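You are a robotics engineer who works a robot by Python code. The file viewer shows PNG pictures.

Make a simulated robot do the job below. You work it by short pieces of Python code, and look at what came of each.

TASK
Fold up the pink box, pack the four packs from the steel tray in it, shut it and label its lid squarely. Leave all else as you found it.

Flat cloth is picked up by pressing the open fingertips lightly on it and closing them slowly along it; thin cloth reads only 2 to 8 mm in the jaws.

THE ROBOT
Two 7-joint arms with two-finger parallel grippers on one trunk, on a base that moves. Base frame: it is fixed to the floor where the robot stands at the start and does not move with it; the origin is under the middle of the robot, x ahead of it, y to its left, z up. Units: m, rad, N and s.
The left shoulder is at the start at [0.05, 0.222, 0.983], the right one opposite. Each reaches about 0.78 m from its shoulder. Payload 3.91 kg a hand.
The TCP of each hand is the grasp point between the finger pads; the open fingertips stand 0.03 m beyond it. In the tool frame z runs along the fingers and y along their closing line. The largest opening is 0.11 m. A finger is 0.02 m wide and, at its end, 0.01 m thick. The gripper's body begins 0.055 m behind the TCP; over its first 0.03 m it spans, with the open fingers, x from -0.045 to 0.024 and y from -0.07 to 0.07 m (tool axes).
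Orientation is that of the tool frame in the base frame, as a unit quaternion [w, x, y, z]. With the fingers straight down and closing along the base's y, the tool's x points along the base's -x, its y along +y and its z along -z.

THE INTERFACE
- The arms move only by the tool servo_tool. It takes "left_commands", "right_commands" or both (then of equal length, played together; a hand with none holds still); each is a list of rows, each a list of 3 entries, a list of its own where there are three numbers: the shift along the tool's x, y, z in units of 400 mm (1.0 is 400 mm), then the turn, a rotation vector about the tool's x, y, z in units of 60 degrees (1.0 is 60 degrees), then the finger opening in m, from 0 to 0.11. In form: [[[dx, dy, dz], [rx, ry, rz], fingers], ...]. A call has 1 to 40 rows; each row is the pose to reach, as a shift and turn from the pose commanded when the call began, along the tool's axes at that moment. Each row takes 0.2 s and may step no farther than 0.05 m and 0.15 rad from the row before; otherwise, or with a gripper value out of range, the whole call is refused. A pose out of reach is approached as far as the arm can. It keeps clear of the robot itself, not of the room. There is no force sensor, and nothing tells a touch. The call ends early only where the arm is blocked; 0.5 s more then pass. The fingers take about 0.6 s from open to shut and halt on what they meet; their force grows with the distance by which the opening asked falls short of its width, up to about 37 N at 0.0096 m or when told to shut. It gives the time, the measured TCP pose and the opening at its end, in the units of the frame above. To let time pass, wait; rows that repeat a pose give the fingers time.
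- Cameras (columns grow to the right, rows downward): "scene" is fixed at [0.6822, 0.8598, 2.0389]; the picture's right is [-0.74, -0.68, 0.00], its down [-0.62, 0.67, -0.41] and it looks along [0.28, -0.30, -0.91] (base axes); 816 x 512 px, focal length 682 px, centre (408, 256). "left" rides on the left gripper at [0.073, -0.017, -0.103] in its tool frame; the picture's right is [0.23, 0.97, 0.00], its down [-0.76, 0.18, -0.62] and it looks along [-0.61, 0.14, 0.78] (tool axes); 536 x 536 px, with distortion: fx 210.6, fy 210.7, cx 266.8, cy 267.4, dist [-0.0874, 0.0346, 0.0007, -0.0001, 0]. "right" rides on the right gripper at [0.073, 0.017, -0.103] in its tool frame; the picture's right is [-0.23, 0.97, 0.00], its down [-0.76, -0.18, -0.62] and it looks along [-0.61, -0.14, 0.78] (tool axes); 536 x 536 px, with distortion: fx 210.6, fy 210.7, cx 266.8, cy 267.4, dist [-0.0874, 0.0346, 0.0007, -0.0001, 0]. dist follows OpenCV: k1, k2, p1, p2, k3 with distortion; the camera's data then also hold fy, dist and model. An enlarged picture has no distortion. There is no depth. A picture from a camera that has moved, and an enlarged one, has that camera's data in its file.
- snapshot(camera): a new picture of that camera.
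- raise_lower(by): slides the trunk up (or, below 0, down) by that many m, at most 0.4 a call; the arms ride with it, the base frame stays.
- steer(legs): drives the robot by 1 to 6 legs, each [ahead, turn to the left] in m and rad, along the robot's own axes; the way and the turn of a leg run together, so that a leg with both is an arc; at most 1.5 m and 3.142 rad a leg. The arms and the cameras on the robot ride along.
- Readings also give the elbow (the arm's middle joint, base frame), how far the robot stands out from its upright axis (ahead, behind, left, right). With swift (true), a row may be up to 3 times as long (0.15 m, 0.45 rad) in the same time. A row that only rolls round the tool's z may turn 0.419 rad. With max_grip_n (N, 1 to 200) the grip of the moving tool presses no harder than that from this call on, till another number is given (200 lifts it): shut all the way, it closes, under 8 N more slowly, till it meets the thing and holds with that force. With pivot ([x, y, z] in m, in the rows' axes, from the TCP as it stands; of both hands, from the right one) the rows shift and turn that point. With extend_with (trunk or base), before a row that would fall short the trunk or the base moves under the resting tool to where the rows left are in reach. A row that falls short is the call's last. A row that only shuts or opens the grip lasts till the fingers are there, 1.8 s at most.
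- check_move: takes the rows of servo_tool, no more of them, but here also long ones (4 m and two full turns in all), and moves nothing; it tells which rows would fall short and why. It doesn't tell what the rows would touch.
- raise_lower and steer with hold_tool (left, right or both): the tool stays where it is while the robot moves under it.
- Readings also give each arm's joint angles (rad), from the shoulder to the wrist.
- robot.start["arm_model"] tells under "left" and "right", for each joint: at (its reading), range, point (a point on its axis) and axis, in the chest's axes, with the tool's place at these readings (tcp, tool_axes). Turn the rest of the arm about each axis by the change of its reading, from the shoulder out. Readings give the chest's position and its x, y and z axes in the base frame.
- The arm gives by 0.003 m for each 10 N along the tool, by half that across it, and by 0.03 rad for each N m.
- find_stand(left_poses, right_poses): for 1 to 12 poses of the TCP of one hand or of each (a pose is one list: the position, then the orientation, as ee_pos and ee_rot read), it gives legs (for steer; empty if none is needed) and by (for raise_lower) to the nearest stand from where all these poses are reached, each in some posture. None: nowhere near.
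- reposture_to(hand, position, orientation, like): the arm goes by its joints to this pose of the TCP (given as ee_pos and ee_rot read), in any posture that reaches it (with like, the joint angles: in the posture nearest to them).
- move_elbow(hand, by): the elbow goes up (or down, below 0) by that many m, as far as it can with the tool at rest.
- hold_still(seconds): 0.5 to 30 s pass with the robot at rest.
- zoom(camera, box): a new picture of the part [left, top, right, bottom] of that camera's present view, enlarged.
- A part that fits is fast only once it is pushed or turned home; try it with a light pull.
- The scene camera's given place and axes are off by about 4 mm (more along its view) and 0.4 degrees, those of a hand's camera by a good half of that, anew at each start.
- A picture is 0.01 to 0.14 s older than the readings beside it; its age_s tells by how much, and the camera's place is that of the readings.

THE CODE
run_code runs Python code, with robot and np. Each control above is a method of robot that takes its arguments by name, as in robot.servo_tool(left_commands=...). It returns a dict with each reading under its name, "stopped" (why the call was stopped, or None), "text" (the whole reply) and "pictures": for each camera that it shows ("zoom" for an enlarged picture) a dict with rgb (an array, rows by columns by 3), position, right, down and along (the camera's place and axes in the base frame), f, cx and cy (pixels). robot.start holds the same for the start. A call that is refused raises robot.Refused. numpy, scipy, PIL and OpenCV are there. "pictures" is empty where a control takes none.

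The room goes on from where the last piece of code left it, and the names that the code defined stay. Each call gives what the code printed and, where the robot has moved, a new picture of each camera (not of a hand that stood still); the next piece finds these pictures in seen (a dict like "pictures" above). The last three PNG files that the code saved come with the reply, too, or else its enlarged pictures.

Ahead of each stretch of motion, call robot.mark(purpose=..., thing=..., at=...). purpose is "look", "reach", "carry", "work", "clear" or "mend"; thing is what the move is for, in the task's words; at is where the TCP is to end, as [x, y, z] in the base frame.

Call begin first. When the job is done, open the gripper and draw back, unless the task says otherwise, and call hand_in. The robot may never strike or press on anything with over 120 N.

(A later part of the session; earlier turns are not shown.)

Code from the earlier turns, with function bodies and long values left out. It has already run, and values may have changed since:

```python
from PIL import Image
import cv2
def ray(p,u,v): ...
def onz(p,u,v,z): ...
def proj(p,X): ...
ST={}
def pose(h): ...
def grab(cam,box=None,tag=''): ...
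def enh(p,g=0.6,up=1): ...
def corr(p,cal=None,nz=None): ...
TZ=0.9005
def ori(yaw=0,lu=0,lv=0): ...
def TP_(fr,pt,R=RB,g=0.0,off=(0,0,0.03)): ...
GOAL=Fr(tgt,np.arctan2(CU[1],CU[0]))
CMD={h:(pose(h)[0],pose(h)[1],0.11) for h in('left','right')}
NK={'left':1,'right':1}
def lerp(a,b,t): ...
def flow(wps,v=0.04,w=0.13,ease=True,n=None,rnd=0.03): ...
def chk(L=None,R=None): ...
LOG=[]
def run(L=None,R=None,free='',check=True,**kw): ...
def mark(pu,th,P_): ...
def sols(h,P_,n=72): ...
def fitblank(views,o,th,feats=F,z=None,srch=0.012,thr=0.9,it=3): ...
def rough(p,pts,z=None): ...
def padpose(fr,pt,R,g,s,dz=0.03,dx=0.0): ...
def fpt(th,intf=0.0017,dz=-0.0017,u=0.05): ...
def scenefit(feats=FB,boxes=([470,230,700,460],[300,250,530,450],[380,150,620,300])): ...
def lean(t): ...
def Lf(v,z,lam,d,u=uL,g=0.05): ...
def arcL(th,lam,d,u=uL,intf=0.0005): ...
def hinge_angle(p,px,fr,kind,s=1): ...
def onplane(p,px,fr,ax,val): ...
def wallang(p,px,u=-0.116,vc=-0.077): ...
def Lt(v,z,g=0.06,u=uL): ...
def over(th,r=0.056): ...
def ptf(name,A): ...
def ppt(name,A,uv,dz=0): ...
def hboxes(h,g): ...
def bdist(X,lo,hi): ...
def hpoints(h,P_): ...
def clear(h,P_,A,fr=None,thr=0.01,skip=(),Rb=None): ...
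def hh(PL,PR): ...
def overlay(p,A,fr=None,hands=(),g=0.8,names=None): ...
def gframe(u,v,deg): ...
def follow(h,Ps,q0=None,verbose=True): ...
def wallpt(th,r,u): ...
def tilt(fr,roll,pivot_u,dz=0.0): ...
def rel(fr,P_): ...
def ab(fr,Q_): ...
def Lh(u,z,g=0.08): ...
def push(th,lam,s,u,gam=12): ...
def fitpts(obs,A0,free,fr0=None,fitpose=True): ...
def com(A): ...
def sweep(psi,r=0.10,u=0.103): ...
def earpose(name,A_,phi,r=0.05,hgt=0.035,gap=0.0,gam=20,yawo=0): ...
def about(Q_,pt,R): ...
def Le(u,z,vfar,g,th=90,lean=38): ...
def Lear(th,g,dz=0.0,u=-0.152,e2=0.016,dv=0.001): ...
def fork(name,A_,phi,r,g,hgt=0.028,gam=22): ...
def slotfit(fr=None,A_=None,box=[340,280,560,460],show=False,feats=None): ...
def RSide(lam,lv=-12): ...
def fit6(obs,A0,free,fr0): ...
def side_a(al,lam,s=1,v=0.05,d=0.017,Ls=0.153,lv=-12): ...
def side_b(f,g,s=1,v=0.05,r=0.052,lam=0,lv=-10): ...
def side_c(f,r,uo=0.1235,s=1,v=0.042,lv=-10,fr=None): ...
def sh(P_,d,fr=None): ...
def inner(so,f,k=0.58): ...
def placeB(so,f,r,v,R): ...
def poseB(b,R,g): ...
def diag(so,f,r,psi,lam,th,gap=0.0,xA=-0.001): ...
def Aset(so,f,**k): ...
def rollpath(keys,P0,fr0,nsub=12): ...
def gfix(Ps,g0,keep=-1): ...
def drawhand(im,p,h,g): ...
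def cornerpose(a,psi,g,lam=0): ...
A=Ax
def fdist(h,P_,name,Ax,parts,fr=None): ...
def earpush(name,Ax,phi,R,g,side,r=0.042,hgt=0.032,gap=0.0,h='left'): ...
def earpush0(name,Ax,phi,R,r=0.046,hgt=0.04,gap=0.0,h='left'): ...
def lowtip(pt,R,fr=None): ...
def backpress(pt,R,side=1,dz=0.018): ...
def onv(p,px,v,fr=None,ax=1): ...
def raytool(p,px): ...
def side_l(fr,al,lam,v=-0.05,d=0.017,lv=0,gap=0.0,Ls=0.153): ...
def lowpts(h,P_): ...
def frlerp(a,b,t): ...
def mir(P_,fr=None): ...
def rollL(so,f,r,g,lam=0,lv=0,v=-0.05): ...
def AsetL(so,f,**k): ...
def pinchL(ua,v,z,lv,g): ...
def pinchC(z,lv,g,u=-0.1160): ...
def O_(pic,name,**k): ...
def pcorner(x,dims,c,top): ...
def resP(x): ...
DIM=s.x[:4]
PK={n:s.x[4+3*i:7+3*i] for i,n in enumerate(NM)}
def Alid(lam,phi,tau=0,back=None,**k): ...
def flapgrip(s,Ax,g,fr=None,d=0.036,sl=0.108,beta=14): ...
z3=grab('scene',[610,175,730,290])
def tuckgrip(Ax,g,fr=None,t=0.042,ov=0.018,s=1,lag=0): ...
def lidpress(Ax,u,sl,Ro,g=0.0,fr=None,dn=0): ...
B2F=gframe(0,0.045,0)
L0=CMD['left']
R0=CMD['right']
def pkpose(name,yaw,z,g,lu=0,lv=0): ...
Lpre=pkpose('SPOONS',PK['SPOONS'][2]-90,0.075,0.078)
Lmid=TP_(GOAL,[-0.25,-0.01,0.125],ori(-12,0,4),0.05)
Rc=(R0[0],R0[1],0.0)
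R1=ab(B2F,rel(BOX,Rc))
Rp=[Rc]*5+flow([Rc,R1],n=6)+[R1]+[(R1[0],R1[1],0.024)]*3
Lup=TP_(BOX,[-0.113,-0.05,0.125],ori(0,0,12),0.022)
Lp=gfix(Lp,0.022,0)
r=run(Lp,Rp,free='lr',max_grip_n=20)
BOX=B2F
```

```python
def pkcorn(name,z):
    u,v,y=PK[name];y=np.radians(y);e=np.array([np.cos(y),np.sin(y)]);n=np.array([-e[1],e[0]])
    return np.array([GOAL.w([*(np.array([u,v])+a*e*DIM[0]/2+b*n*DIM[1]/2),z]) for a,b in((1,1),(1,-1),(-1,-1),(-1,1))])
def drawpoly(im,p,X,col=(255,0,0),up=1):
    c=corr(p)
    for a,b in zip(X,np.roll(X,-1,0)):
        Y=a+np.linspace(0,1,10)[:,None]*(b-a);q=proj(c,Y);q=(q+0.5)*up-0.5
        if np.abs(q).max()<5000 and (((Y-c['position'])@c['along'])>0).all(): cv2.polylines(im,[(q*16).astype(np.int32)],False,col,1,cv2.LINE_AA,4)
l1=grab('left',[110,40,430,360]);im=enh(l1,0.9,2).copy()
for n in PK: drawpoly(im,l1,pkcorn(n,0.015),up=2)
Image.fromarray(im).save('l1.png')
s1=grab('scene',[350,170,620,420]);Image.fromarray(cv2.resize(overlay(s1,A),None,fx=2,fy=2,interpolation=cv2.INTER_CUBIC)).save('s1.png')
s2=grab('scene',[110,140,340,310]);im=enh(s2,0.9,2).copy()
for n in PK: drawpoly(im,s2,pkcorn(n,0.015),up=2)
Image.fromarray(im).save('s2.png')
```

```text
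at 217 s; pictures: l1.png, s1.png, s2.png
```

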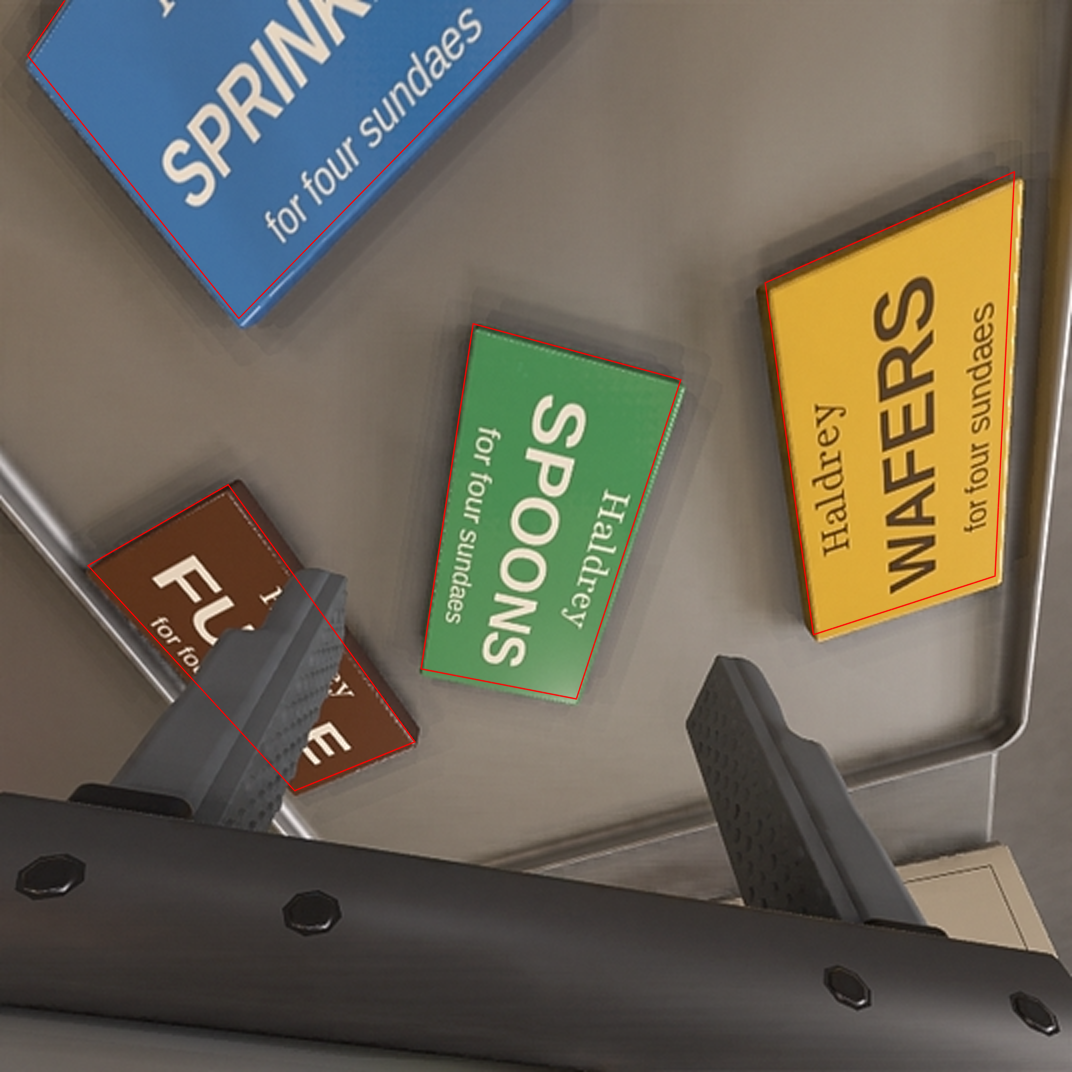

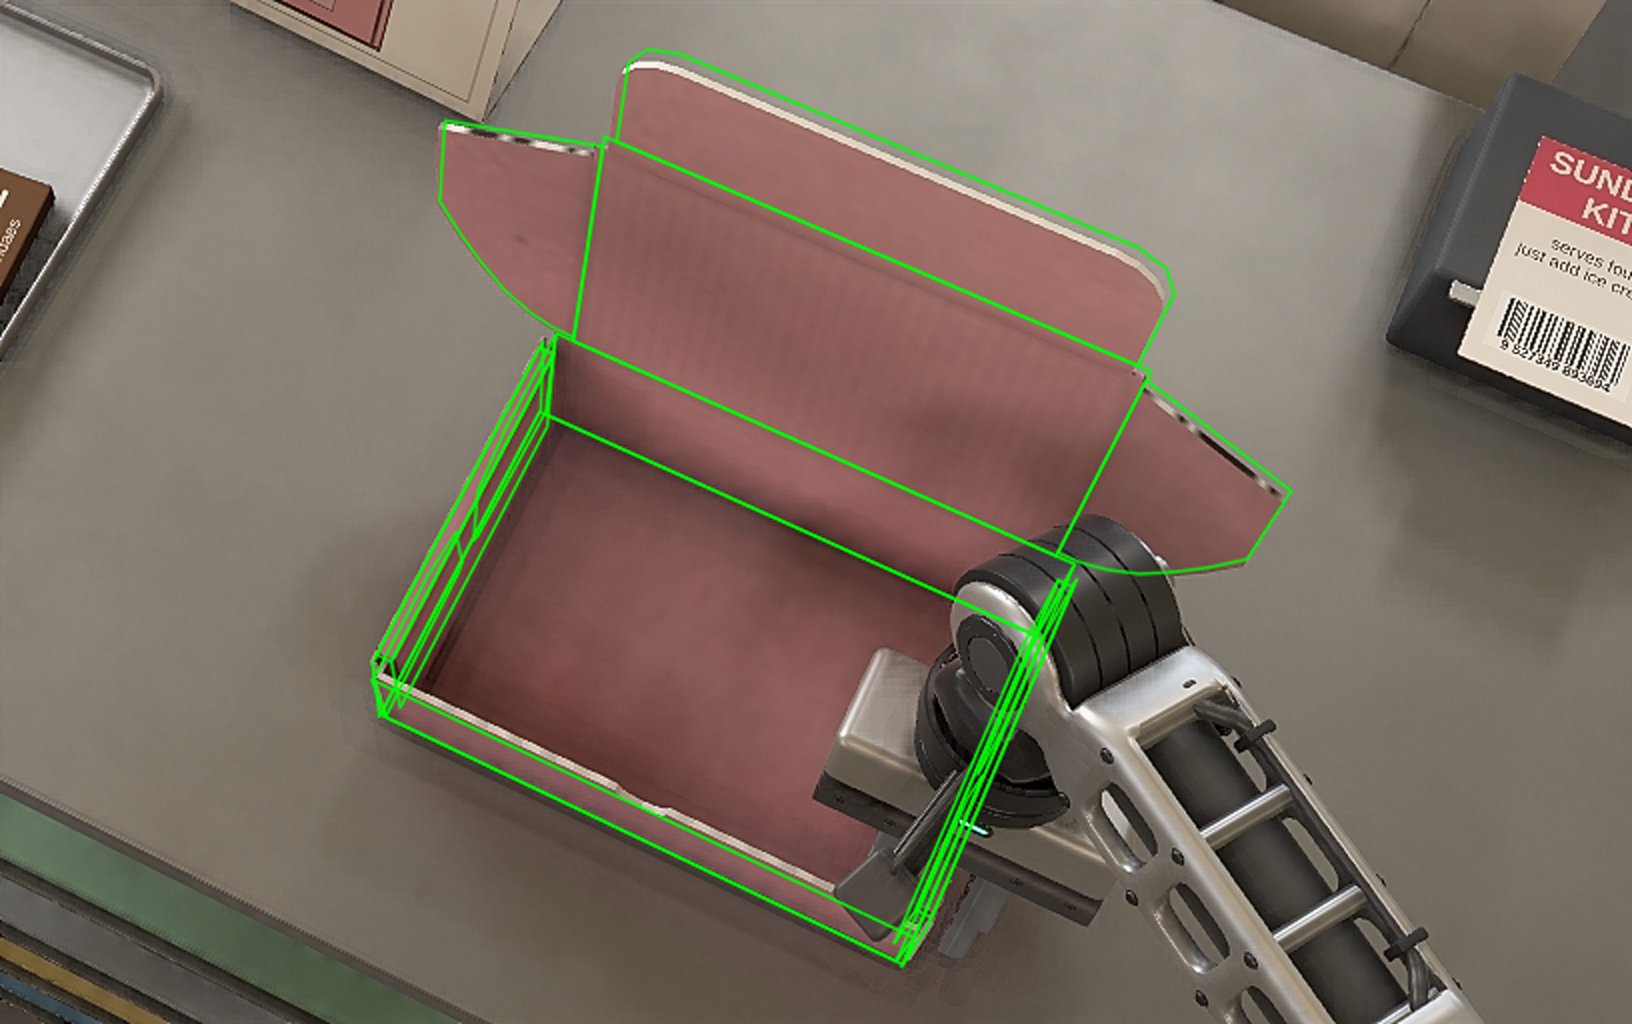

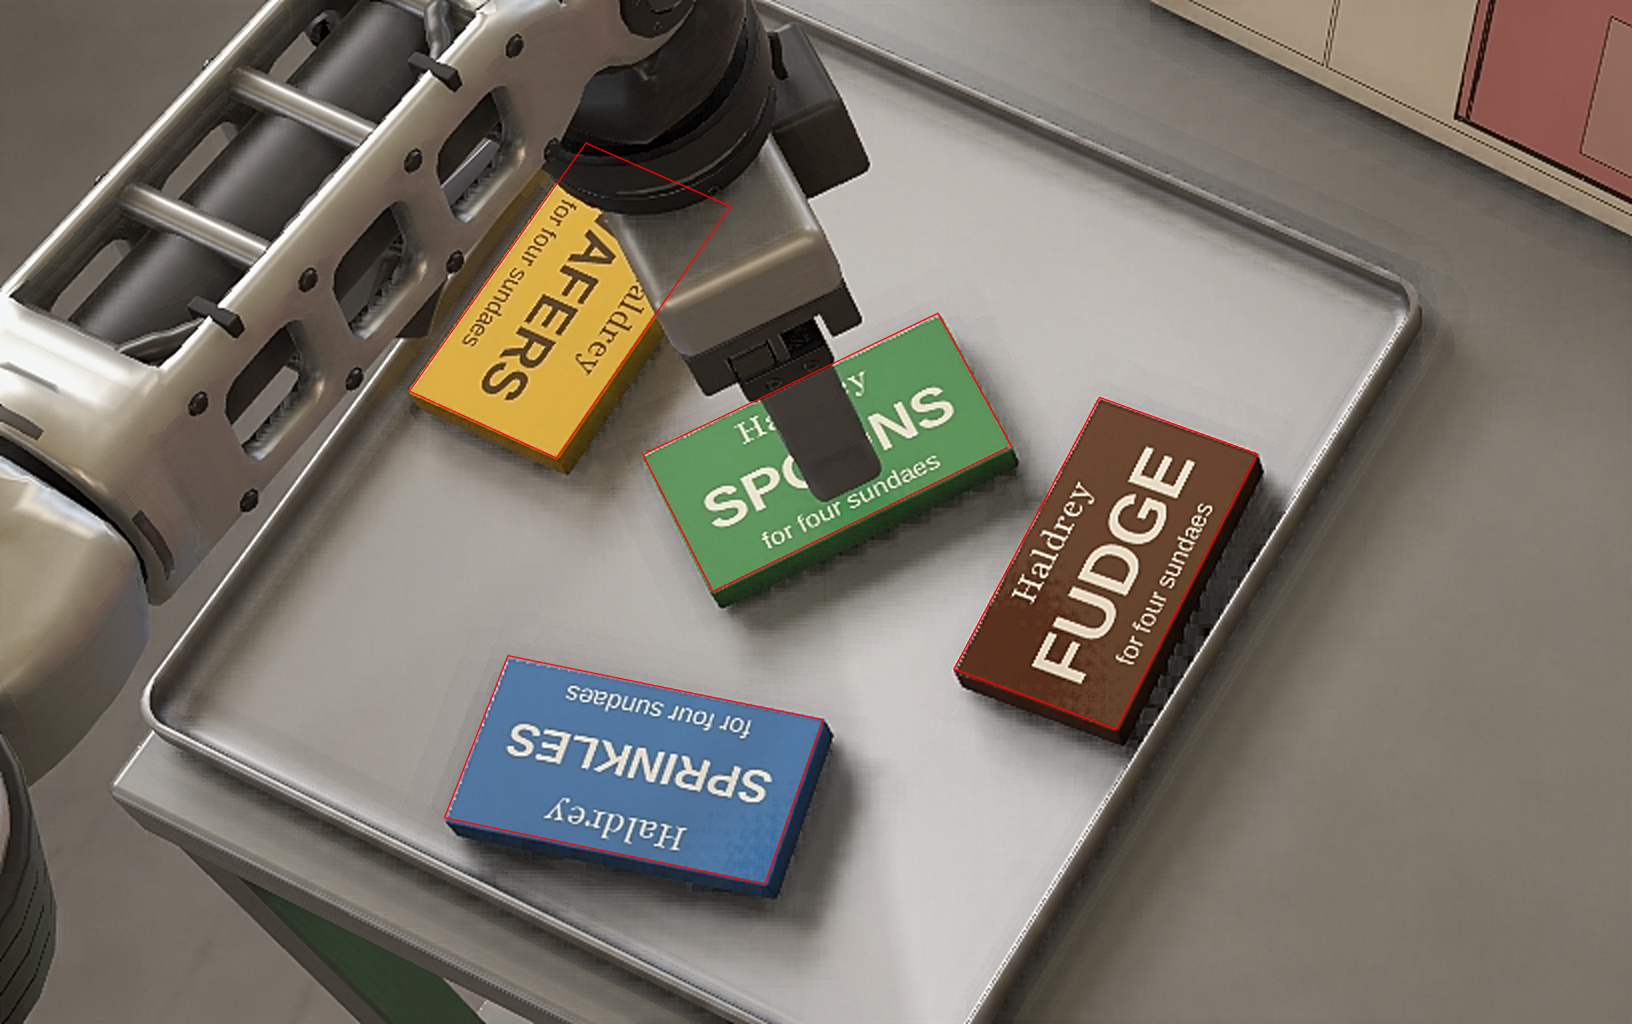

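```python
def back(P_,d,g=None): return (P_[0]-P_[1][:,2]*d,P_[1],P_[2] if g is None else g)
def pclear(h,Ps,Ax,fr=None,thr=0.012,skip=()):
    for i,P_ in enumerate(Ps):
        c=clear(h,P_,Ax,fr,thr,skip)
        if c: print(h,i,c)
R0=CMD['right'];L0=CMD['left']
Rwait=back(flapgrip(1,Alid(-6,3),0.03),0.065)
Rp=flow([R0,TP_(BOX,[0.115,-0.055,0.12],ori(0,0,12),0.024),TP_(BOX,[0.175,0.0,0.245],ori(55,10,0),0.024),Rwait[:2]+(0.024,)],v=0.04,w=0.13,rnd=0.025)
pclear('right',Rp,A)
follow('right',Rp)
Lg=pkpose('SPOONS',PK['SPOONS'][2]-90,0.0055,0.078)
Lp=flow([L0,Lg],n=5)+[Lg]+[Lg[:2]+(0.0,)]*5
print(len(Rp),len(Lp));chk(Lp,Rp)
print([(t,h,(e@BOX.R*1000).round(1)) for t,h,e,er in LOG[-12:] if h=='left'],NK)
rr=robot.snapshot(camera='left');print([k for k in rr]);print(rr.get('left_ee_pos'),ST['left_ee_pos'])
```

```text
right 0 ['front/tip+:10', 'efR/tip+:11', 'efR/fin+:11', 'efR/tip-:10', 'efR/fin-:10', 'soR/tip-:7', 'soR/fin-:7', 'spR/fin+:8', 'spR/tip-:11', 'spR/fin-:7', 'siR/tip+:8', 'siR/fin+:8']
right 1 ['efR/tip+:11', 'efR/tip-:10', 'soR/tip-:7', 'spR/tip+:8', 'spR/tip-:7', 'siR/tip+:8']
right 0.28 0.23 0.19 0.19 0.19 0.20 0.21 0.23 0.24 0.25 0.26 0.25 0.23 0.19 0.15 X | last [ 1.9   0.25 -1.62  0.51  1.97 -1.86 -1.09]
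16 11
check: 16 rows; right hand would fall short: row 16 (row 16: the arm is stretched; short by 0.005 m and 0.017 rad; the last pose is in reach with the trunk moved by 0.05 m; with extend_with the robot looks for a place from which the rows are in reach)
[(206.0, 'left', array([ 6.1, -0.4, 23.1])), (207.6, 'left', array([ 1. ,  1. , -1.4])), (210.2, 'left', array([1. , 2. , 9.6])), (211.2, 'left', array([2. , 3.2, 7.9])), (213.4, 'left', array([-0.4,  0.6, -0.1])), (217.3, 'left', array([ 2.9, -0.2,  0.3]))] {'left': 5, 'right': 5}
['stopped', 'text', 'taken', 'pictures']
None [1.3174, 0.6557, 1.0058]
at 217 s; pictures: scene
```

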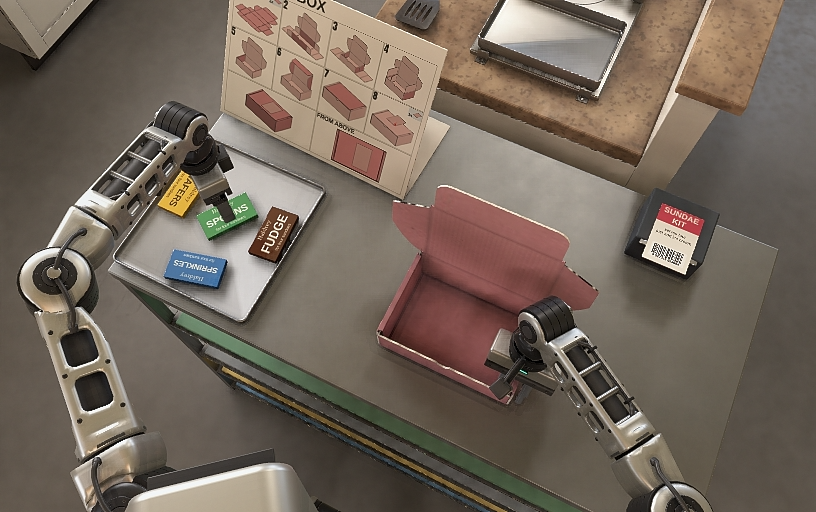

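```python
print((l1['position']-(l1['tcp']+l1['R']@[0.073,-0.017,-0.103]))@BOX.R*1000, (np.array(r['pictures']['left']['position'])-l1['position'])*1000)
Rwait=sh(flapgrip(1,Alid(-2,3,back=84.5),0.03),[0.055,0.006,0.02])
Rp=flow([R0,TP_(BOX,[0.115,-0.055,0.12],ori(0,0,12),0.024),TP_(BOX,[0.19,0.0,0.185],ori(55,10,2),0.024),Rwait[:2]+(0.024,)],v=0.04,w=0.13,rnd=0.025)
pclear('right',Rp[2:],A,thr=0.02)
follow('right',Rp)
print(len(Rp),len(Lp));chk(Lp,Rp)
```

```text
Traceback (most recent call last):
  File "code176", line 1, in <module>
    print((l1['position']-(l1['tcp']+l1['R']@[0.073,-0.017,-0.103]))@BOX.R*1000, (np.array(r['pictures']['left']['position'])-l1['position'])*1000)
                                                                                           ~~~~~~~~~~~~~^^^^^^^^
KeyError: 'left'
at 217 s; pictures: none, as the robot has not moved
```

```python
print((l1['position']-(l1['tcp']+l1['R']@[0.073,-0.017,-0.103]))@BOX.R*1000)
Rwait=sh(flapgrip(1,Alid(-2,3,back=84.5),0.03),[0.055,0.006,0.02])
Rp=flow([R0,TP_(BOX,[0.115,-0.055,0.12],ori(0,0,12),0.024),TP_(BOX,[0.19,0.0,0.185],ori(55,10,2),0.024),Rwait[:2]+(0.024,)],v=0.04,w=0.13,rnd=0.025)
pclear('right',Rp[2:],A,thr=0.02)
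follow('right',Rp)
print(len(Rp),len(Lp));chk(Lp,Rp)
```

```text
[1.21221087 0.52200883 1.        ]
right 12 ['dfR/tip-:18']
right 0.28 0.23 0.19 0.20 0.22 0.24 0.26 0.28 0.30 0.32 0.34 0.34 0.33 0.32 0.31 0.29 | last [ 1.84  0.44 -1.64  0.76  1.94 -1.72 -1.14]
16 11
check: 16 rows; every row is in reach
at 217 s; pictures: scene
```

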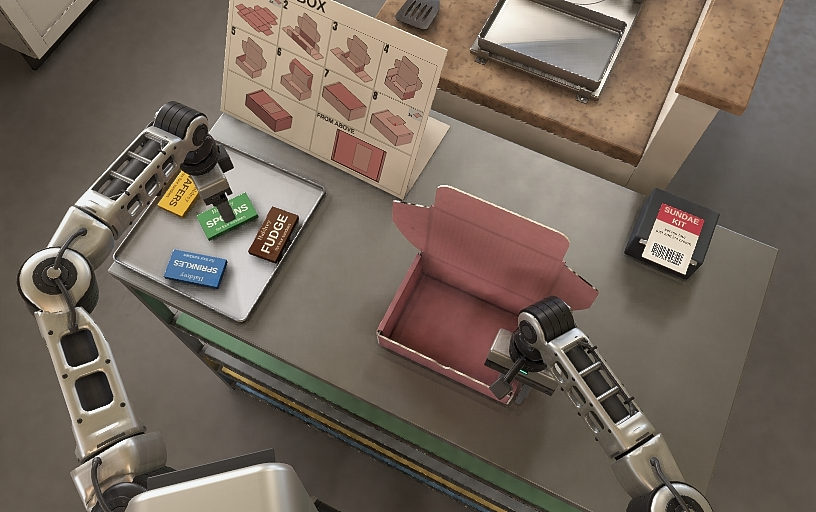

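```python
Lp=flow([L0,Lg],n=9)+[Lg]+[Lg[:2]+(0.0,)]*6
mark('reach','SPOONS pack',Lg)
r=run(Lp,Rp,free='lr',max_grip_n=20)
```

```text
check: 16 rows; every row is in reach
t 221.0 stopped None ["left joints allow a turn about the tool's z of: [2.269, -3.665]", "right joints allow a turn about the tool's z of: [4.189, -1.745]"]
left tip [-481.6   17.5    4.4] err [ 0.1  0.7 -1.1] [ 0.  0. -0.] g 0.0534 q [ 1.73  0.94 -2.11  0.99  1.88 -1.29 -0.61]
right tip [198.2  93.1 200.9] err [-0.6  1.2 -0.8] [-0.  4.  3.] g 0.0239 q [ 1.73  0.42 -1.32  0.74  1.69 -1.82 -1.13]
at 221 s; pictures: scene, right, left
```

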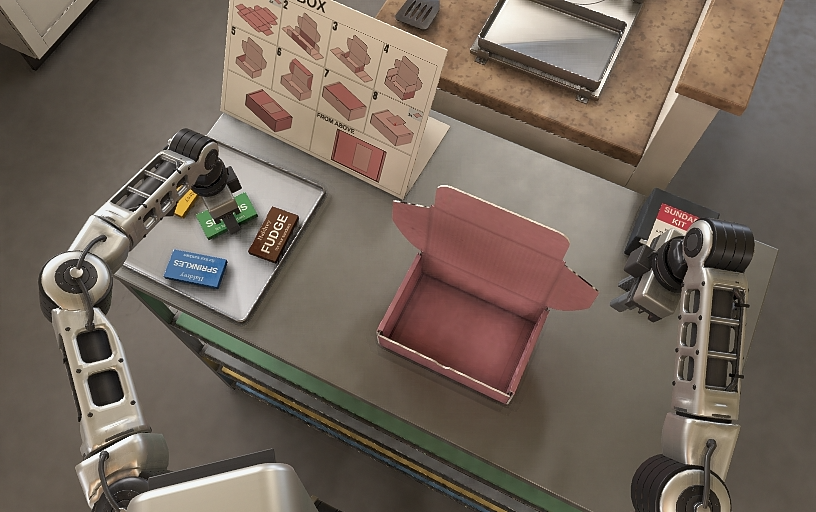

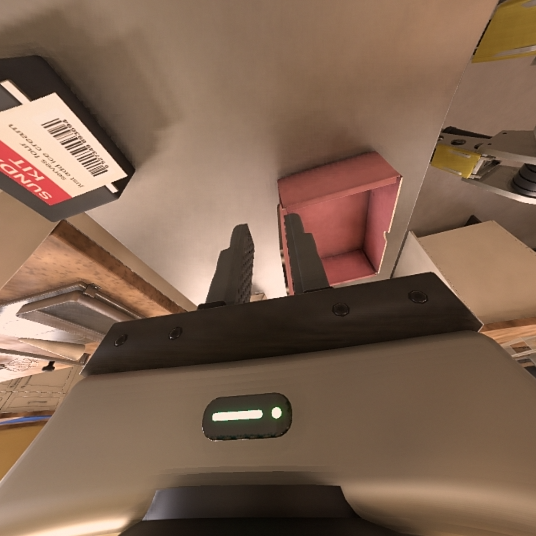

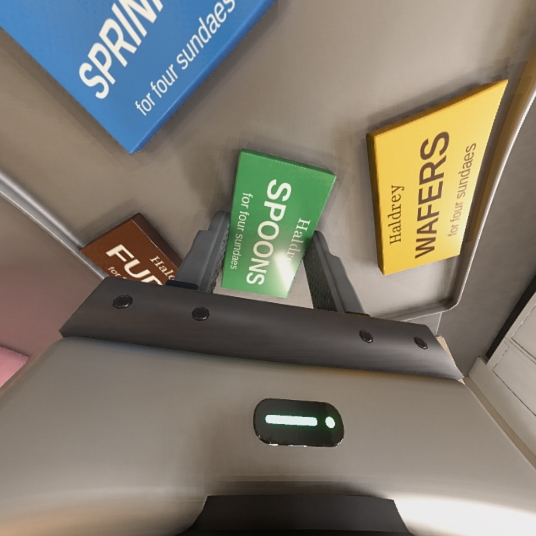

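```python
sb=grab('scene',[365,175,610,415]);Image.fromarray(enh(sb,0.8,2)).save('sb.png')
rb=grab('right',[250,135,425,310]);Image.fromarray(enh(rb,0.8,2)).save('rb.png')
rl=grab('right',[0,50,160,225]);Image.fromarray(enh(rl,0.8,2)).save('rl.png')
```

```text
at 221 s; pictures: sb.png, rb.png, rl.png
```

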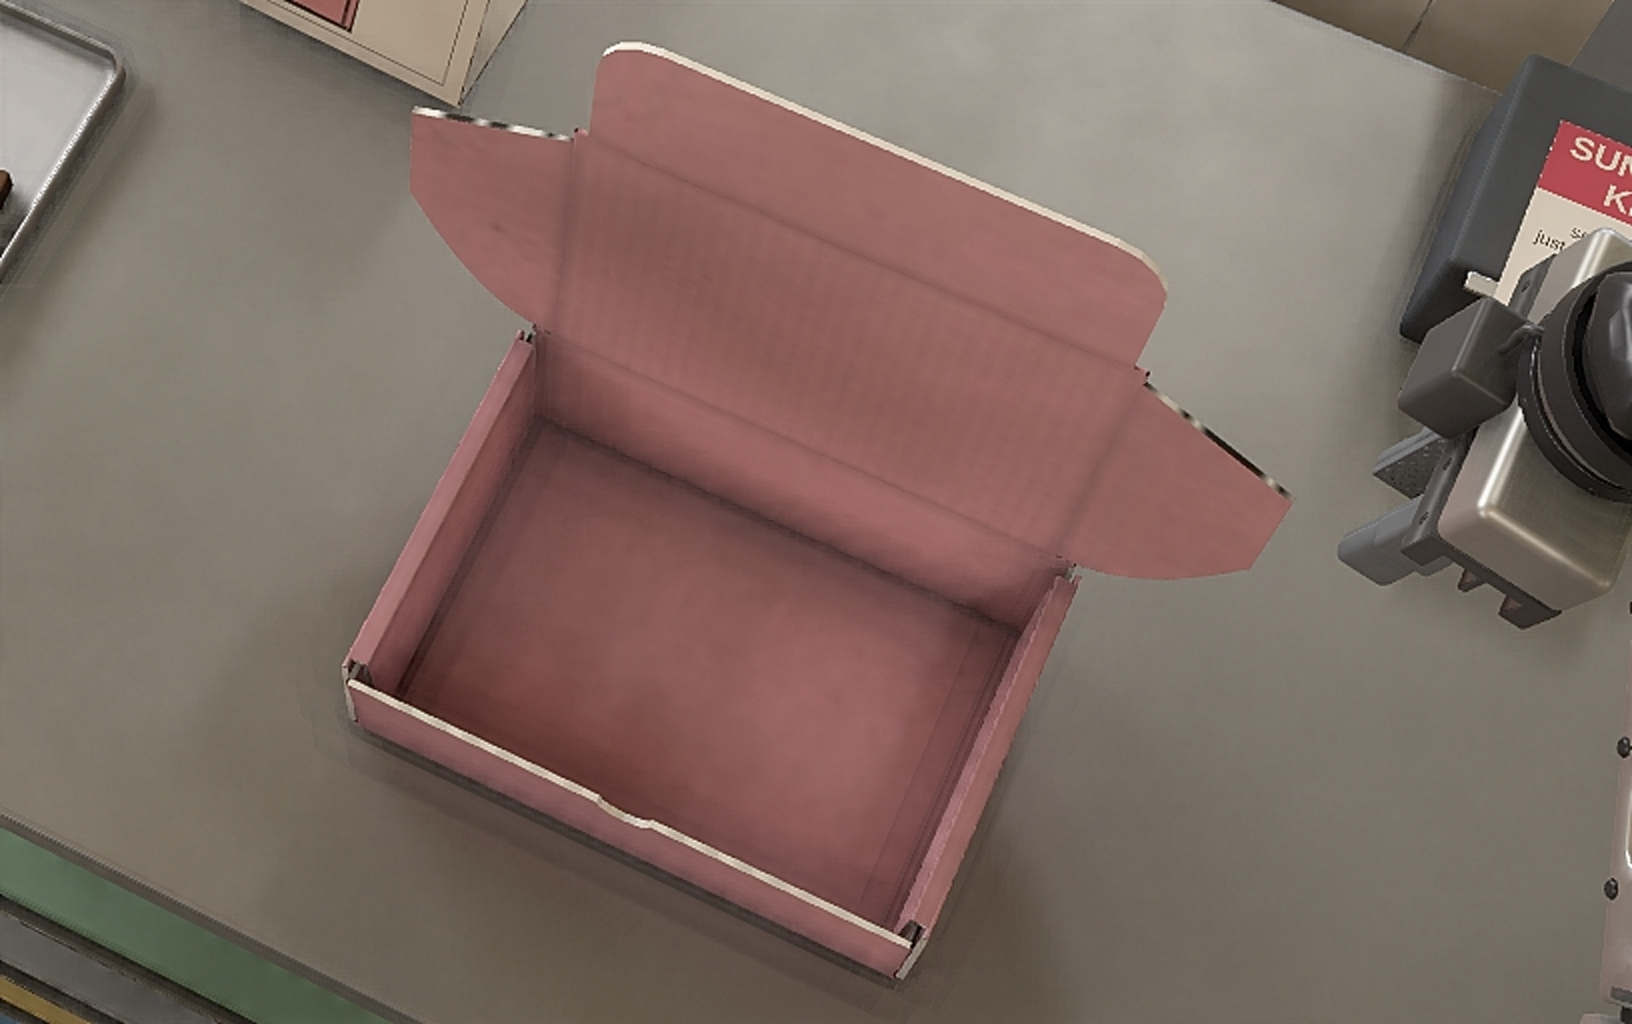

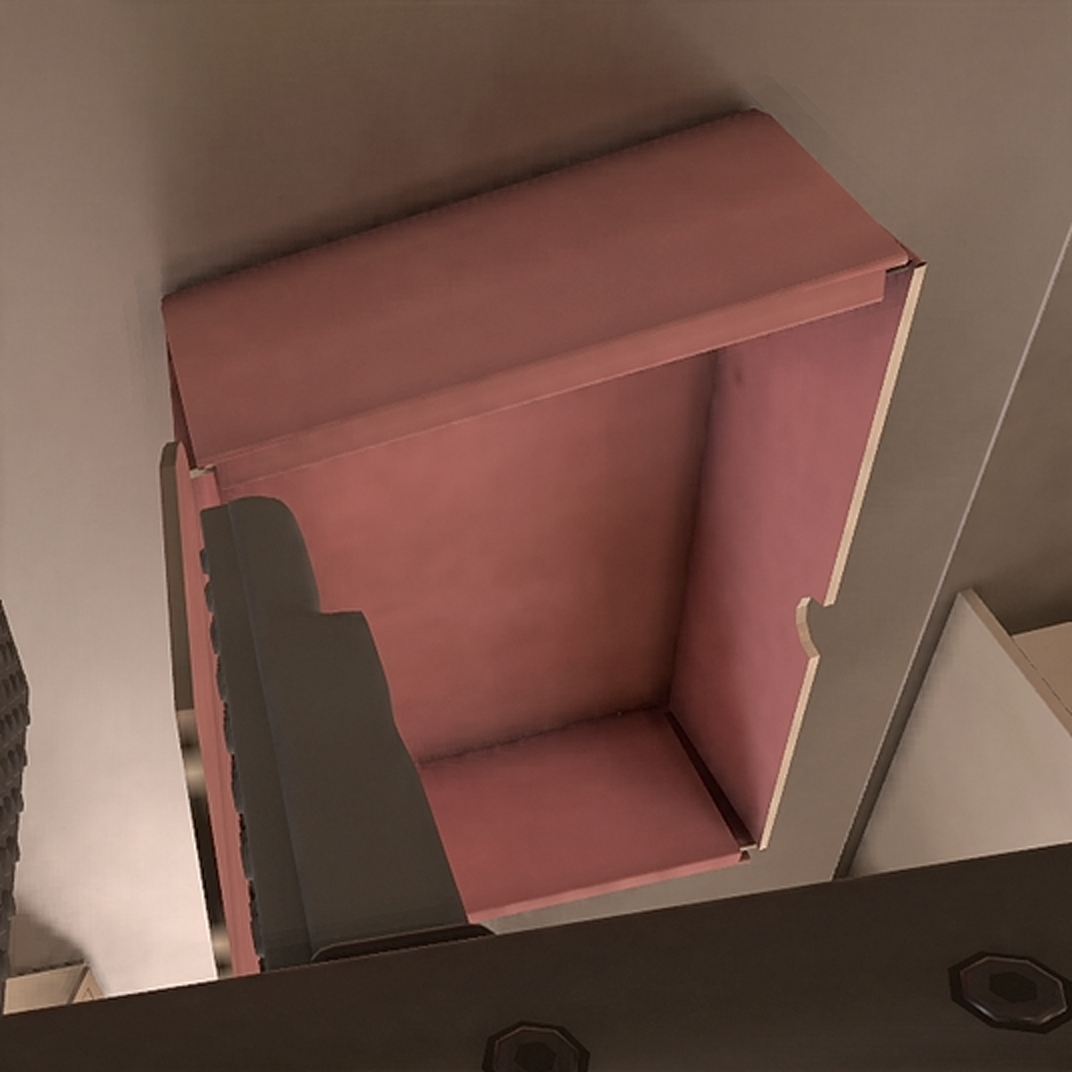

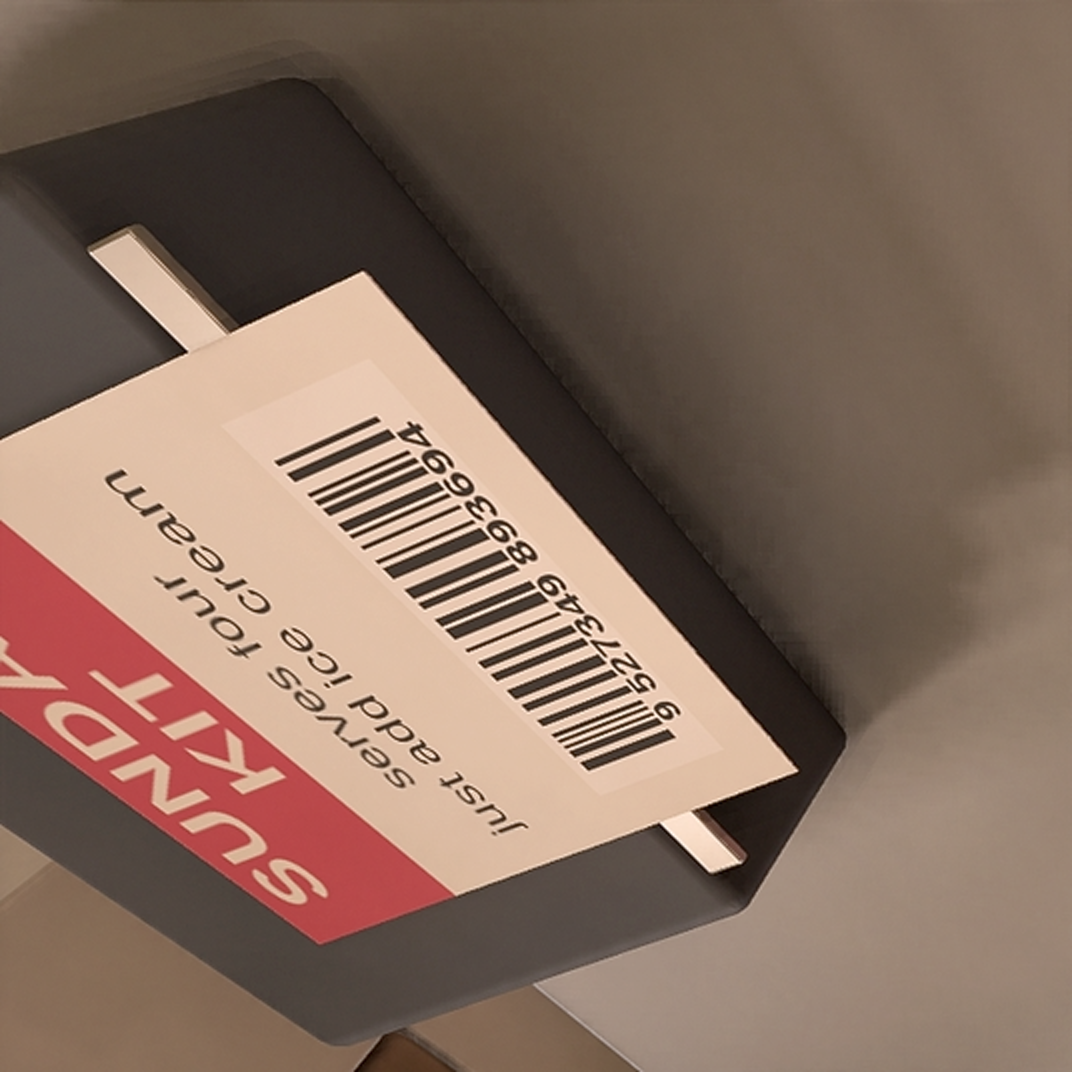

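```python
H2=lambda x,y:((x+0.5)/2-0.5,(y+0.5)/2-0.5)
obs=[('front',(-0.116,-0.1505),0,sb,H2(350,683)),('front',(0.116,-0.1505),0,sb,H2(910,944)),
('soL',(-0.193,-0.078),0,sb,H2(346,664)),('soR',(0.193,-0.078),0,sb,H2(925,938)),('soL',(-0.193,0.078),0,sb,H2(521,334)),('soR',(0.193,0.078),0,sb,H2(1077,583)),
('soL',(-0.119,-0.078),0,sb,H2(354,719)),('soR',(0.119,-0.078),0,sb,H2(899,977)),
('dfL',(-0.1715,0.271),0,sb,H2(414,111)),('dfR',(0.1715,0.271),0,sb,H2(1291,497)),('dfL',(-0.1715,0.215),0.0015,sb,H2(411,190)),('dfR',(0.1715,0.215),0.0015,sb,H2(1252,568)),
('lid',(-0.108,0.2995),0,sb,H2(579,131)),('lid',(0.108,0.2995),0,sb,H2(1147,373)),
('front',(0.116,-0.1505),0,rb,H2(921,266)),('front',(-0.116,-0.1505),0,rb,H2(764,848)),
('soR',(0.119,-0.078),-0.001,rb,H2(762,112)),('soR',(0.119,0.078),-0.001,rb,H2(164,299)),('soR',(0.193,-0.078),0,rb,H2(907,262)),('soR',(0.193,0.078),0,rb,H2(195,467)),
('dfR',(0.1715,0.271),0,rb,H2(184,710)),('dfR',(0.1715,0.215),0,rb,H2(171,446))]
f,Ax=fit6(obs,A,['front','back','lid','dfL','dfR'],BOX)
print((f.o-BOX.o)@BOX.R*1000)
for nm,a,b in(('near right',(952,887),(363,271)),('near left',(564,725),(798,771)),('far left',(747,251),(321,944)),('red left',(695,389),(456,895)),('bar R',(1057,773),(90,250)),('bar L',(556,567),(715,873))):
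    o1,d1=ray(corr(z3),*H2(*a));o2,d2=ray(corr(rl),*H2(*b))
    M=np.stack([d1,-d2],1);t=np.linalg.lstsq(M,o2-o1,rcond=None)[0];X=(o1+t[0]*d1+o2+t[1]*d2)/2
    print(nm,(GOAL.l(X)*1000).round(1),round(np.linalg.norm(o1+t[0]*d1-o2-t[1]*d2)*1000,1))
```

```text
res [1.7 0.8 0.4 0.4 1.7 2.9 1.1 1.1 0.7 1.2 0.6 1.2 0.6 0.4 0.8 0.7 1.6 1.5
 0.4 1.3 0.2 2.6]
GOAL [ 0.2 47.3 -0.7] yaw 0.2 roll 0.2 pitch -0.1 {'front': 85.5, 'back': 84.8, 'lid': 0.6, 'dfL': 1.7, 'dfR': 5.8}
[ 0.15831793  2.30137103 -0.74256977]
near right [301.1 282.6  80.1] 0.0
near left [225.5 284.6  76.7] 0.6
far left [225.6 398.6  77.1] 0.1
red left [225.7 364.4  77.4] 0.1
bar R [312.8 315.8  77. ] 0.3
bar L [213.6 315.9  76.4] 0.0
at 221 s; pictures: none, as the robot has not moved
```

```python
BOX=gframe(0.0002,0.0473,0.2);A.update(front=85.3,back=84.7,lid=0.5,dfL=2,dfR=5)
for px in((165,735),(500,915),(700,1020),(1130,765),(1400,340),(165,672),(400,352)): print(px,(GOAL.l(onz(corr(s2),*H2(*px),TZ+0.016))*1000).round(0))
def carry(place,gopen,zc=0.112):
    L0=CMD['left'];t0=GOAL.l(L0[0]+L0[1][:,2]*.03);pl=place
    w1=(L0[0]+[0,0,0.045],L0[1],0.0)
    ab_=(np.r_[pl[0][:2],TZ+zc+0.03],pl[1],0.0)
    w2=lerp(L0,ab_,0.45);w2=(np.r_[w2[0][:2],TZ+zc+0.035],lerp(L0,ab_,0.55)[1],0.0)
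    w3=lerp(L0,ab_,0.85);w3=(np.r_[w3[0][:2],TZ+zc+0.035],pl[1],0.0)
    near=(pl[0]+[0,0,0.018],pl[1],0.0)
    Ps=flow([L0,w1,w2,w3,ab_,near],v=0.043,w=0.13,rnd=0.022)+[lerp(near,pl,0.7),pl]+[pl[:2]+(gopen,)]*2
    return Ps
def packclear(Ps,end):
    for i,P_ in enumerate(Ps):
        hx,hy=(0.027,0.0495) if end else (0.0495,0.027)
        X=np.array([P_[0]+P_[1]@[a*hx,b*hy,0.032] for a in(-1,0,1) for b in(-1,0,1)]);Y=BOX.l(X)
        c=clear('left',P_[:2]+(0.099 if end else 0.054,),A,BOX,0.01,skip=('base',))
        if Y[:,0].max()>-0.16: print(i,'pack u',(Y[:,0].min()*1000).round(),(Y[:,0].max()*1000).round(),'v',(Y[:,1].min()*1000).round(),(Y[:,1].max()*1000).round(),'z',(Y[:,2].min()*1000).round(),c)
Pl=TP_(BOX,[0.042,0,0.0048],ori(0),0.0)
Lp=carry(Pl,0.066);packclear(Lp,False);print(min(hh(P_,CMD['right']) for P_ in Lp[-9:]));chk(Lp)
```

```text
(165, 735) [-606. -106.   16.]
(500, 915) [-485. -110.   16.]
(700, 1020) [-415. -112.   16.]
(1130, 765) [-344.   12.   16.]
(1400, 340) [-342.  173.   16.]
(165, 672) [-619.  -89.   16.]
(400, 352) [-618.   32.   16.]
8 pack u -219.0 -147.0 v -47.0 61.0 z 115.0 []
9 pack u -175.0 -109.0 v -47.0 58.0 z 115.0 []
10 pack u -132.0 -70.0 v -47.0 56.0 z 115.0 []
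11 pack u -89.0 -32.0 v -47.0 53.0 z 115.0 []
12 pack u -47.0 7.0 v -48.0 51.0 z 114.0 []
13 pack u -6.0 48.0 v -49.0 50.0 z 111.0 []
14 pack u 15.0 69.0 v -49.0 50.0 z 82.0 []
15 pack u 15.0 69.0 v -49.0 50.0 z 41.0 []
16 pack u 15.0 69.0 v -49.0 50.0 z 21.0 []
17 pack u 15.0 69.0 v -49.0 50.0 z 8.0 []
18 pack u 15.0 69.0 v -49.0 50.0 z 3.0 ['table:5']
19 pack u 15.0 69.0 v -49.0 50.0 z 3.0 ['table:5']
20 pack u 15.0 69.0 v -49.0 50.0 z 3.0 ['table:5']
97
check: 21 rows; every row is in reach
at 221 s; pictures: scene
```

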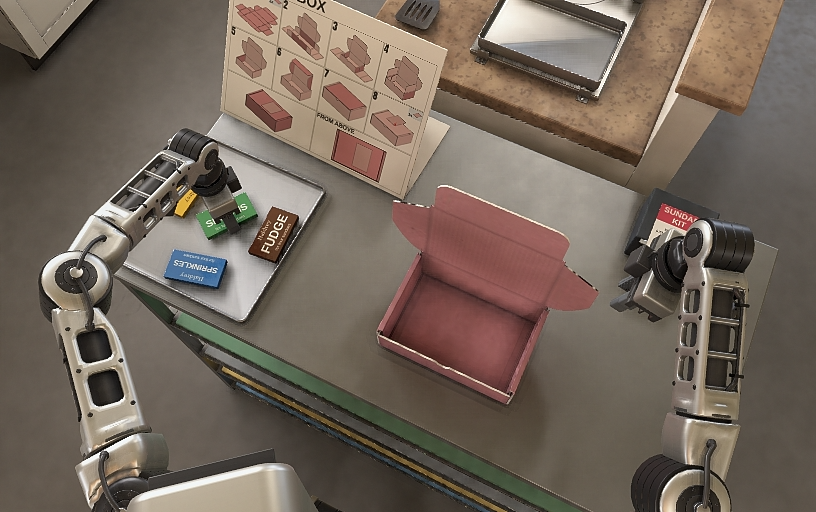

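```python
mark('carry','SPOONS pack',Pl)
r=run(Lp,None,free='lr',max_grip_n=20)
```

```text
check: 21 rows; every row is in reach
t 225.5 stopped None ["left joints allow a turn about the tool's z of: [4.014, -2.094]"]
left tip [41.4  1.2  4.1] err [-0.6  1.2 -0.7] [0. 0. 0.] g 0.0665 q [ 1.72 -0.09 -2.06  1.04  1.97 -1.23  1.02]
right tip [198.5  89.9 200.9] err [-0.3  0.8 -0.6] [-1.  3.  0.] g 0.0239 q [ 1.72  0.42 -1.32  0.75  1.69 -1.82 -1.12]
at 226 s; pictures: scene, left
```

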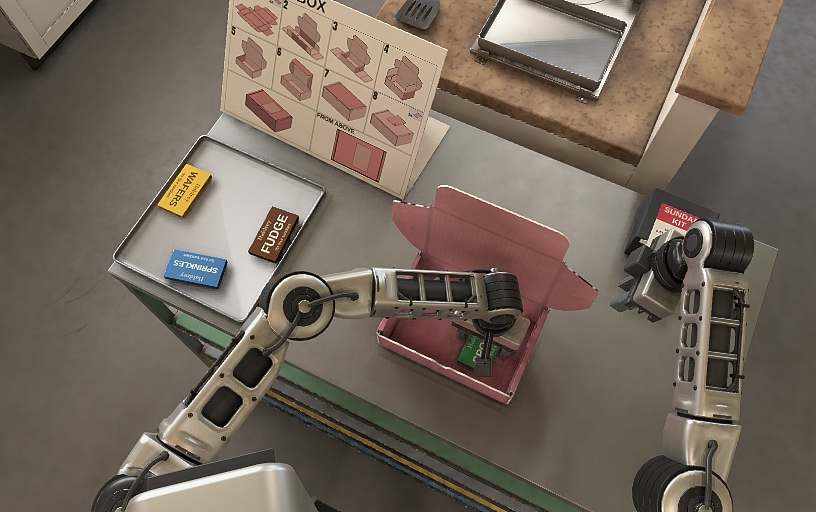

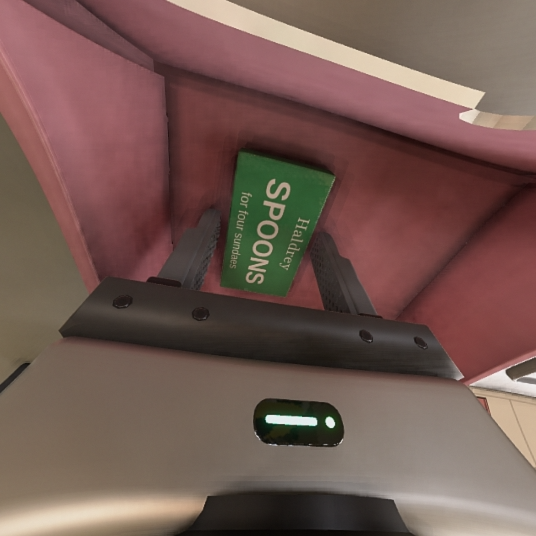

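```python
def fetch(Lg,zc=0.112,stop=None):
    L0=CMD['left'];g0=L0[2];g1=Lg[2]
    w1=(np.r_[L0[0][:2],TZ+zc+0.03],L0[1],g0)
    pre=back(Lg,0.05)
    w2=lerp(w1,pre,0.5);w2=(np.r_[w2[0][:2],TZ+zc+0.035],lerp(w1,pre,0.5)[1],g1)
    near=back(Lg,stop or 0.018)
    Ps=flow([L0,w1,w2,pre,near] if not stop else [L0,w1,w2,near],v=0.043,w=0.13,rnd=0.022)
    Ps=[P_[:2]+(g0 if BOX.l(P_[0])[0]>-0.12 else g1,) for P_ in Ps]
    if not stop: Ps+=[lerp(near,Lg,0.7),Lg]+[Lg[:2]+(0.0,)]*4
    return Ps
Lg=pkpose('SPRINKLES',PK['SPRINKLES'][2]-270,0.006,0.070)
Lp=fetch(Lg);pclear('left',Lp,A,thr=0.01,skip=('base',))
mark('reach','SPRINKLES pack',Lg)
r=run(Lp,None,free='lr',max_grip_n=20)
```

```text
left 18 ['table:6']
left 19 ['table:6']
left 20 ['table:6']
left 21 ['table:6']
left 22 ['table:6']
check: 23 rows; every row is in reach
t 231.1 stopped None ["left joints allow a turn about the tool's z of: [1.745, -4.014]"]
left tip [-476.5  -97.1    5.3] err [-0.1  2.1 -0.7] [ 2. -0.  2.] g 0.0542 q [ 1.87  1.38 -2.11  1.61  1.62 -1.33 -1.12]
right tip [198.5  89.9 200.9] err [-0.3  0.7 -0.5] [-0.  3.  0.] g 0.0239 q [ 1.72  0.42 -1.32  0.75  1.69 -1.82 -1.12]
at 231 s; pictures: scene, left
```

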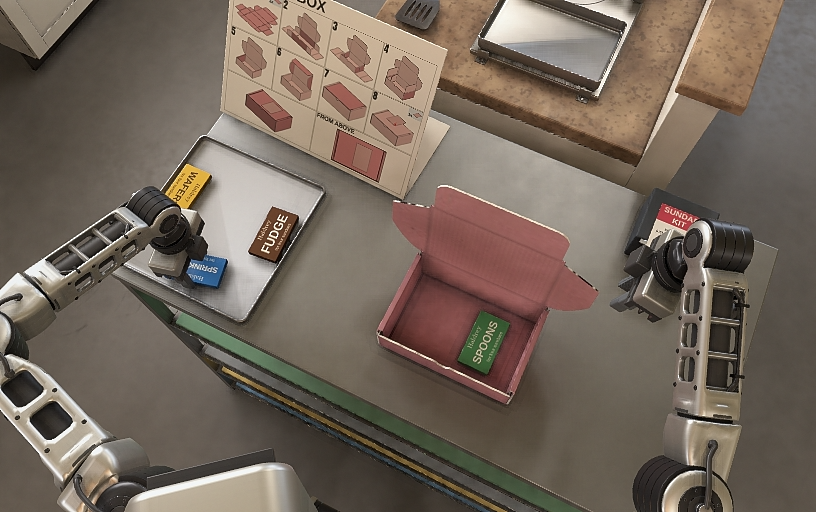

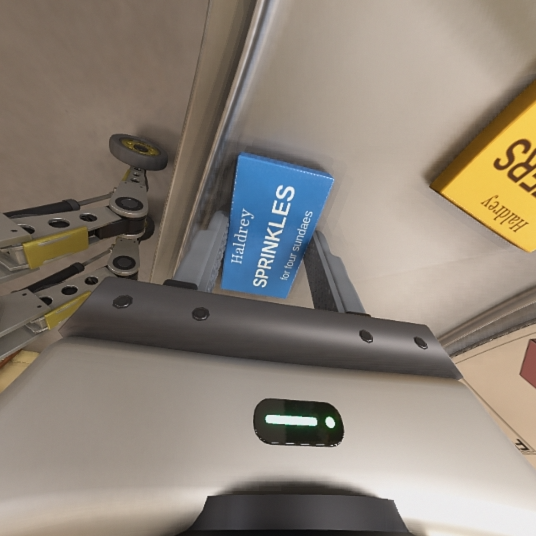

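```python
Pl=TP_(BOX,[-0.040,0,0.0056],ori(0),0.0)
Lp=carry(Pl,0.066);packclear(Lp,False)
mark('carry','SPRINKLES pack',Pl)
r=run(Lp,None,free='lr',max_grip_n=20)
```

```text
9 pack u -217.0 -140.0 v -86.0 23.0 z 115.0 []
10 pack u -175.0 -109.0 v -76.0 29.0 z 115.0 []
11 pack u -131.0 -76.0 v -64.0 36.0 z 115.0 []
12 pack u -90.0 -36.0 v -55.0 44.0 z 112.0 []
13 pack u -67.0 -13.0 v -50.0 50.0 z 84.0 []
14 pack u -67.0 -13.0 v -50.0 49.0 z 42.0 []
15 pack u -67.0 -13.0 v -50.0 50.0 z 22.0 []
16 pack u -67.0 -13.0 v -50.0 50.0 z 9.0 []
17 pack u -67.0 -13.0 v -50.0 50.0 z 4.0 ['table:6']
18 pack u -67.0 -13.0 v -50.0 50.0 z 4.0 ['table:6']
19 pack u -67.0 -13.0 v -50.0 50.0 z 4.0 ['table:6']
check: 20 rows; every row is in reach
t 235.5 stopped None ["left joints allow a turn about the tool's z of: [4.014, -2.094]"]
left tip [-39.6  -0.    6.2] err [ 0.3 -0.   0.6] [ 1. -4.  2.] g 0.0662 q [ 1.74  0.18 -2.02  1.31  1.85 -1.22  1.03]
right tip [198.5  89.9 200.9] err [-0.2  0.5 -0.4] [-0.  2.  0.] g 0.0239 q [ 1.72  0.43 -1.32  0.75  1.69 -1.82 -1.12]
at 236 s; pictures: scene, left
```

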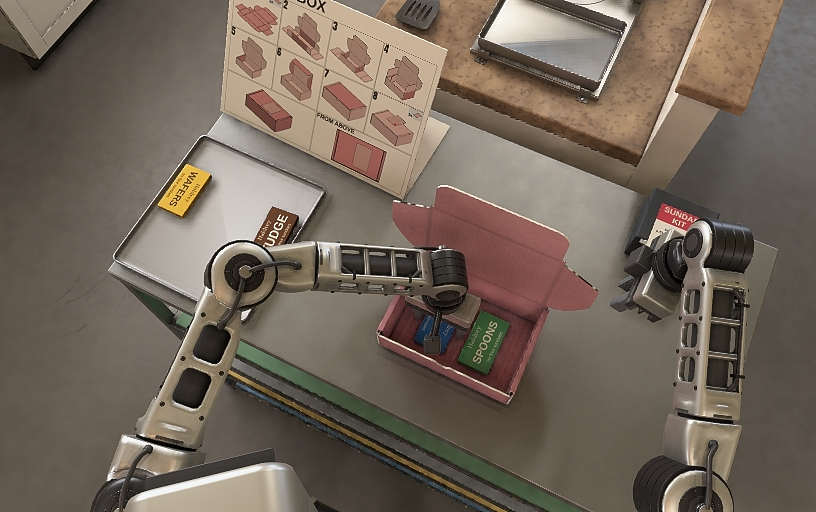

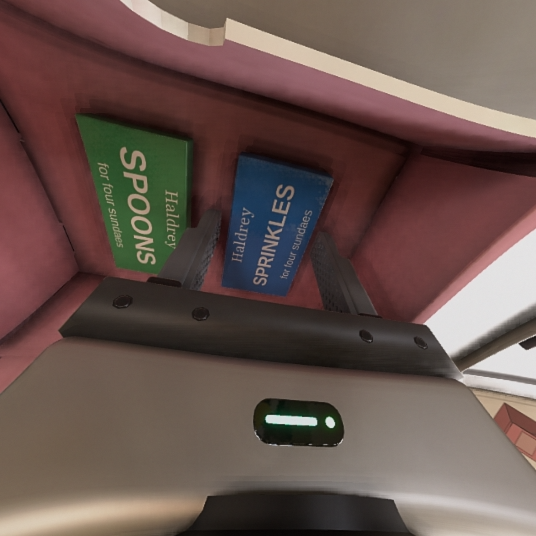

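```python
Lg=pkpose('FUDGE',PK['FUDGE'][2]-180,0.006,0.11)
Lp=fetch(Lg,stop=0.018);pclear('left',Lp,A,thr=0.01,skip=('base',))
mark('reach','FUDGE pack',Lg)
r=run(Lp,None,free='lr',max_grip_n=20)
l2=grab('left',[130,90,410,370]);im=enh(l2,0.8,2).copy()
drawpoly(im,l2,pkcorn('FUDGE',0.015),up=2)
p,Rm=pose('left')
for q in(1,-1):
    drawpoly(im,l2,np.array([p+Rm@[a*.01,q*0.055,z] for a,z in((1,.03),(-1,.03),(-1,0),(1,0))]),(0,255,0),2)
Image.fromarray(im).save('l2.png')
```

```text
check: 15 rows; every row is in reach
t 239.7 stopped None ["left joints allow a turn about the tool's z of: [1.745, -4.189]"]
left tip [-384.3   22.    25.9] err [1.1 0.5 1.9] [ 2. -0.  2.] g 0.1098 q [ 1.72  0.91 -1.95  1.26  1.74 -1.35 -1.18]
right tip [198.5  89.9 200.9] err [-0.2  0.4 -0.3] [-0.  2.  0.] g 0.0239 q [ 1.72  0.42 -1.32  0.75  1.69 -1.82 -1.12]
at 240 s; pictures: scene, left, l2.png
```

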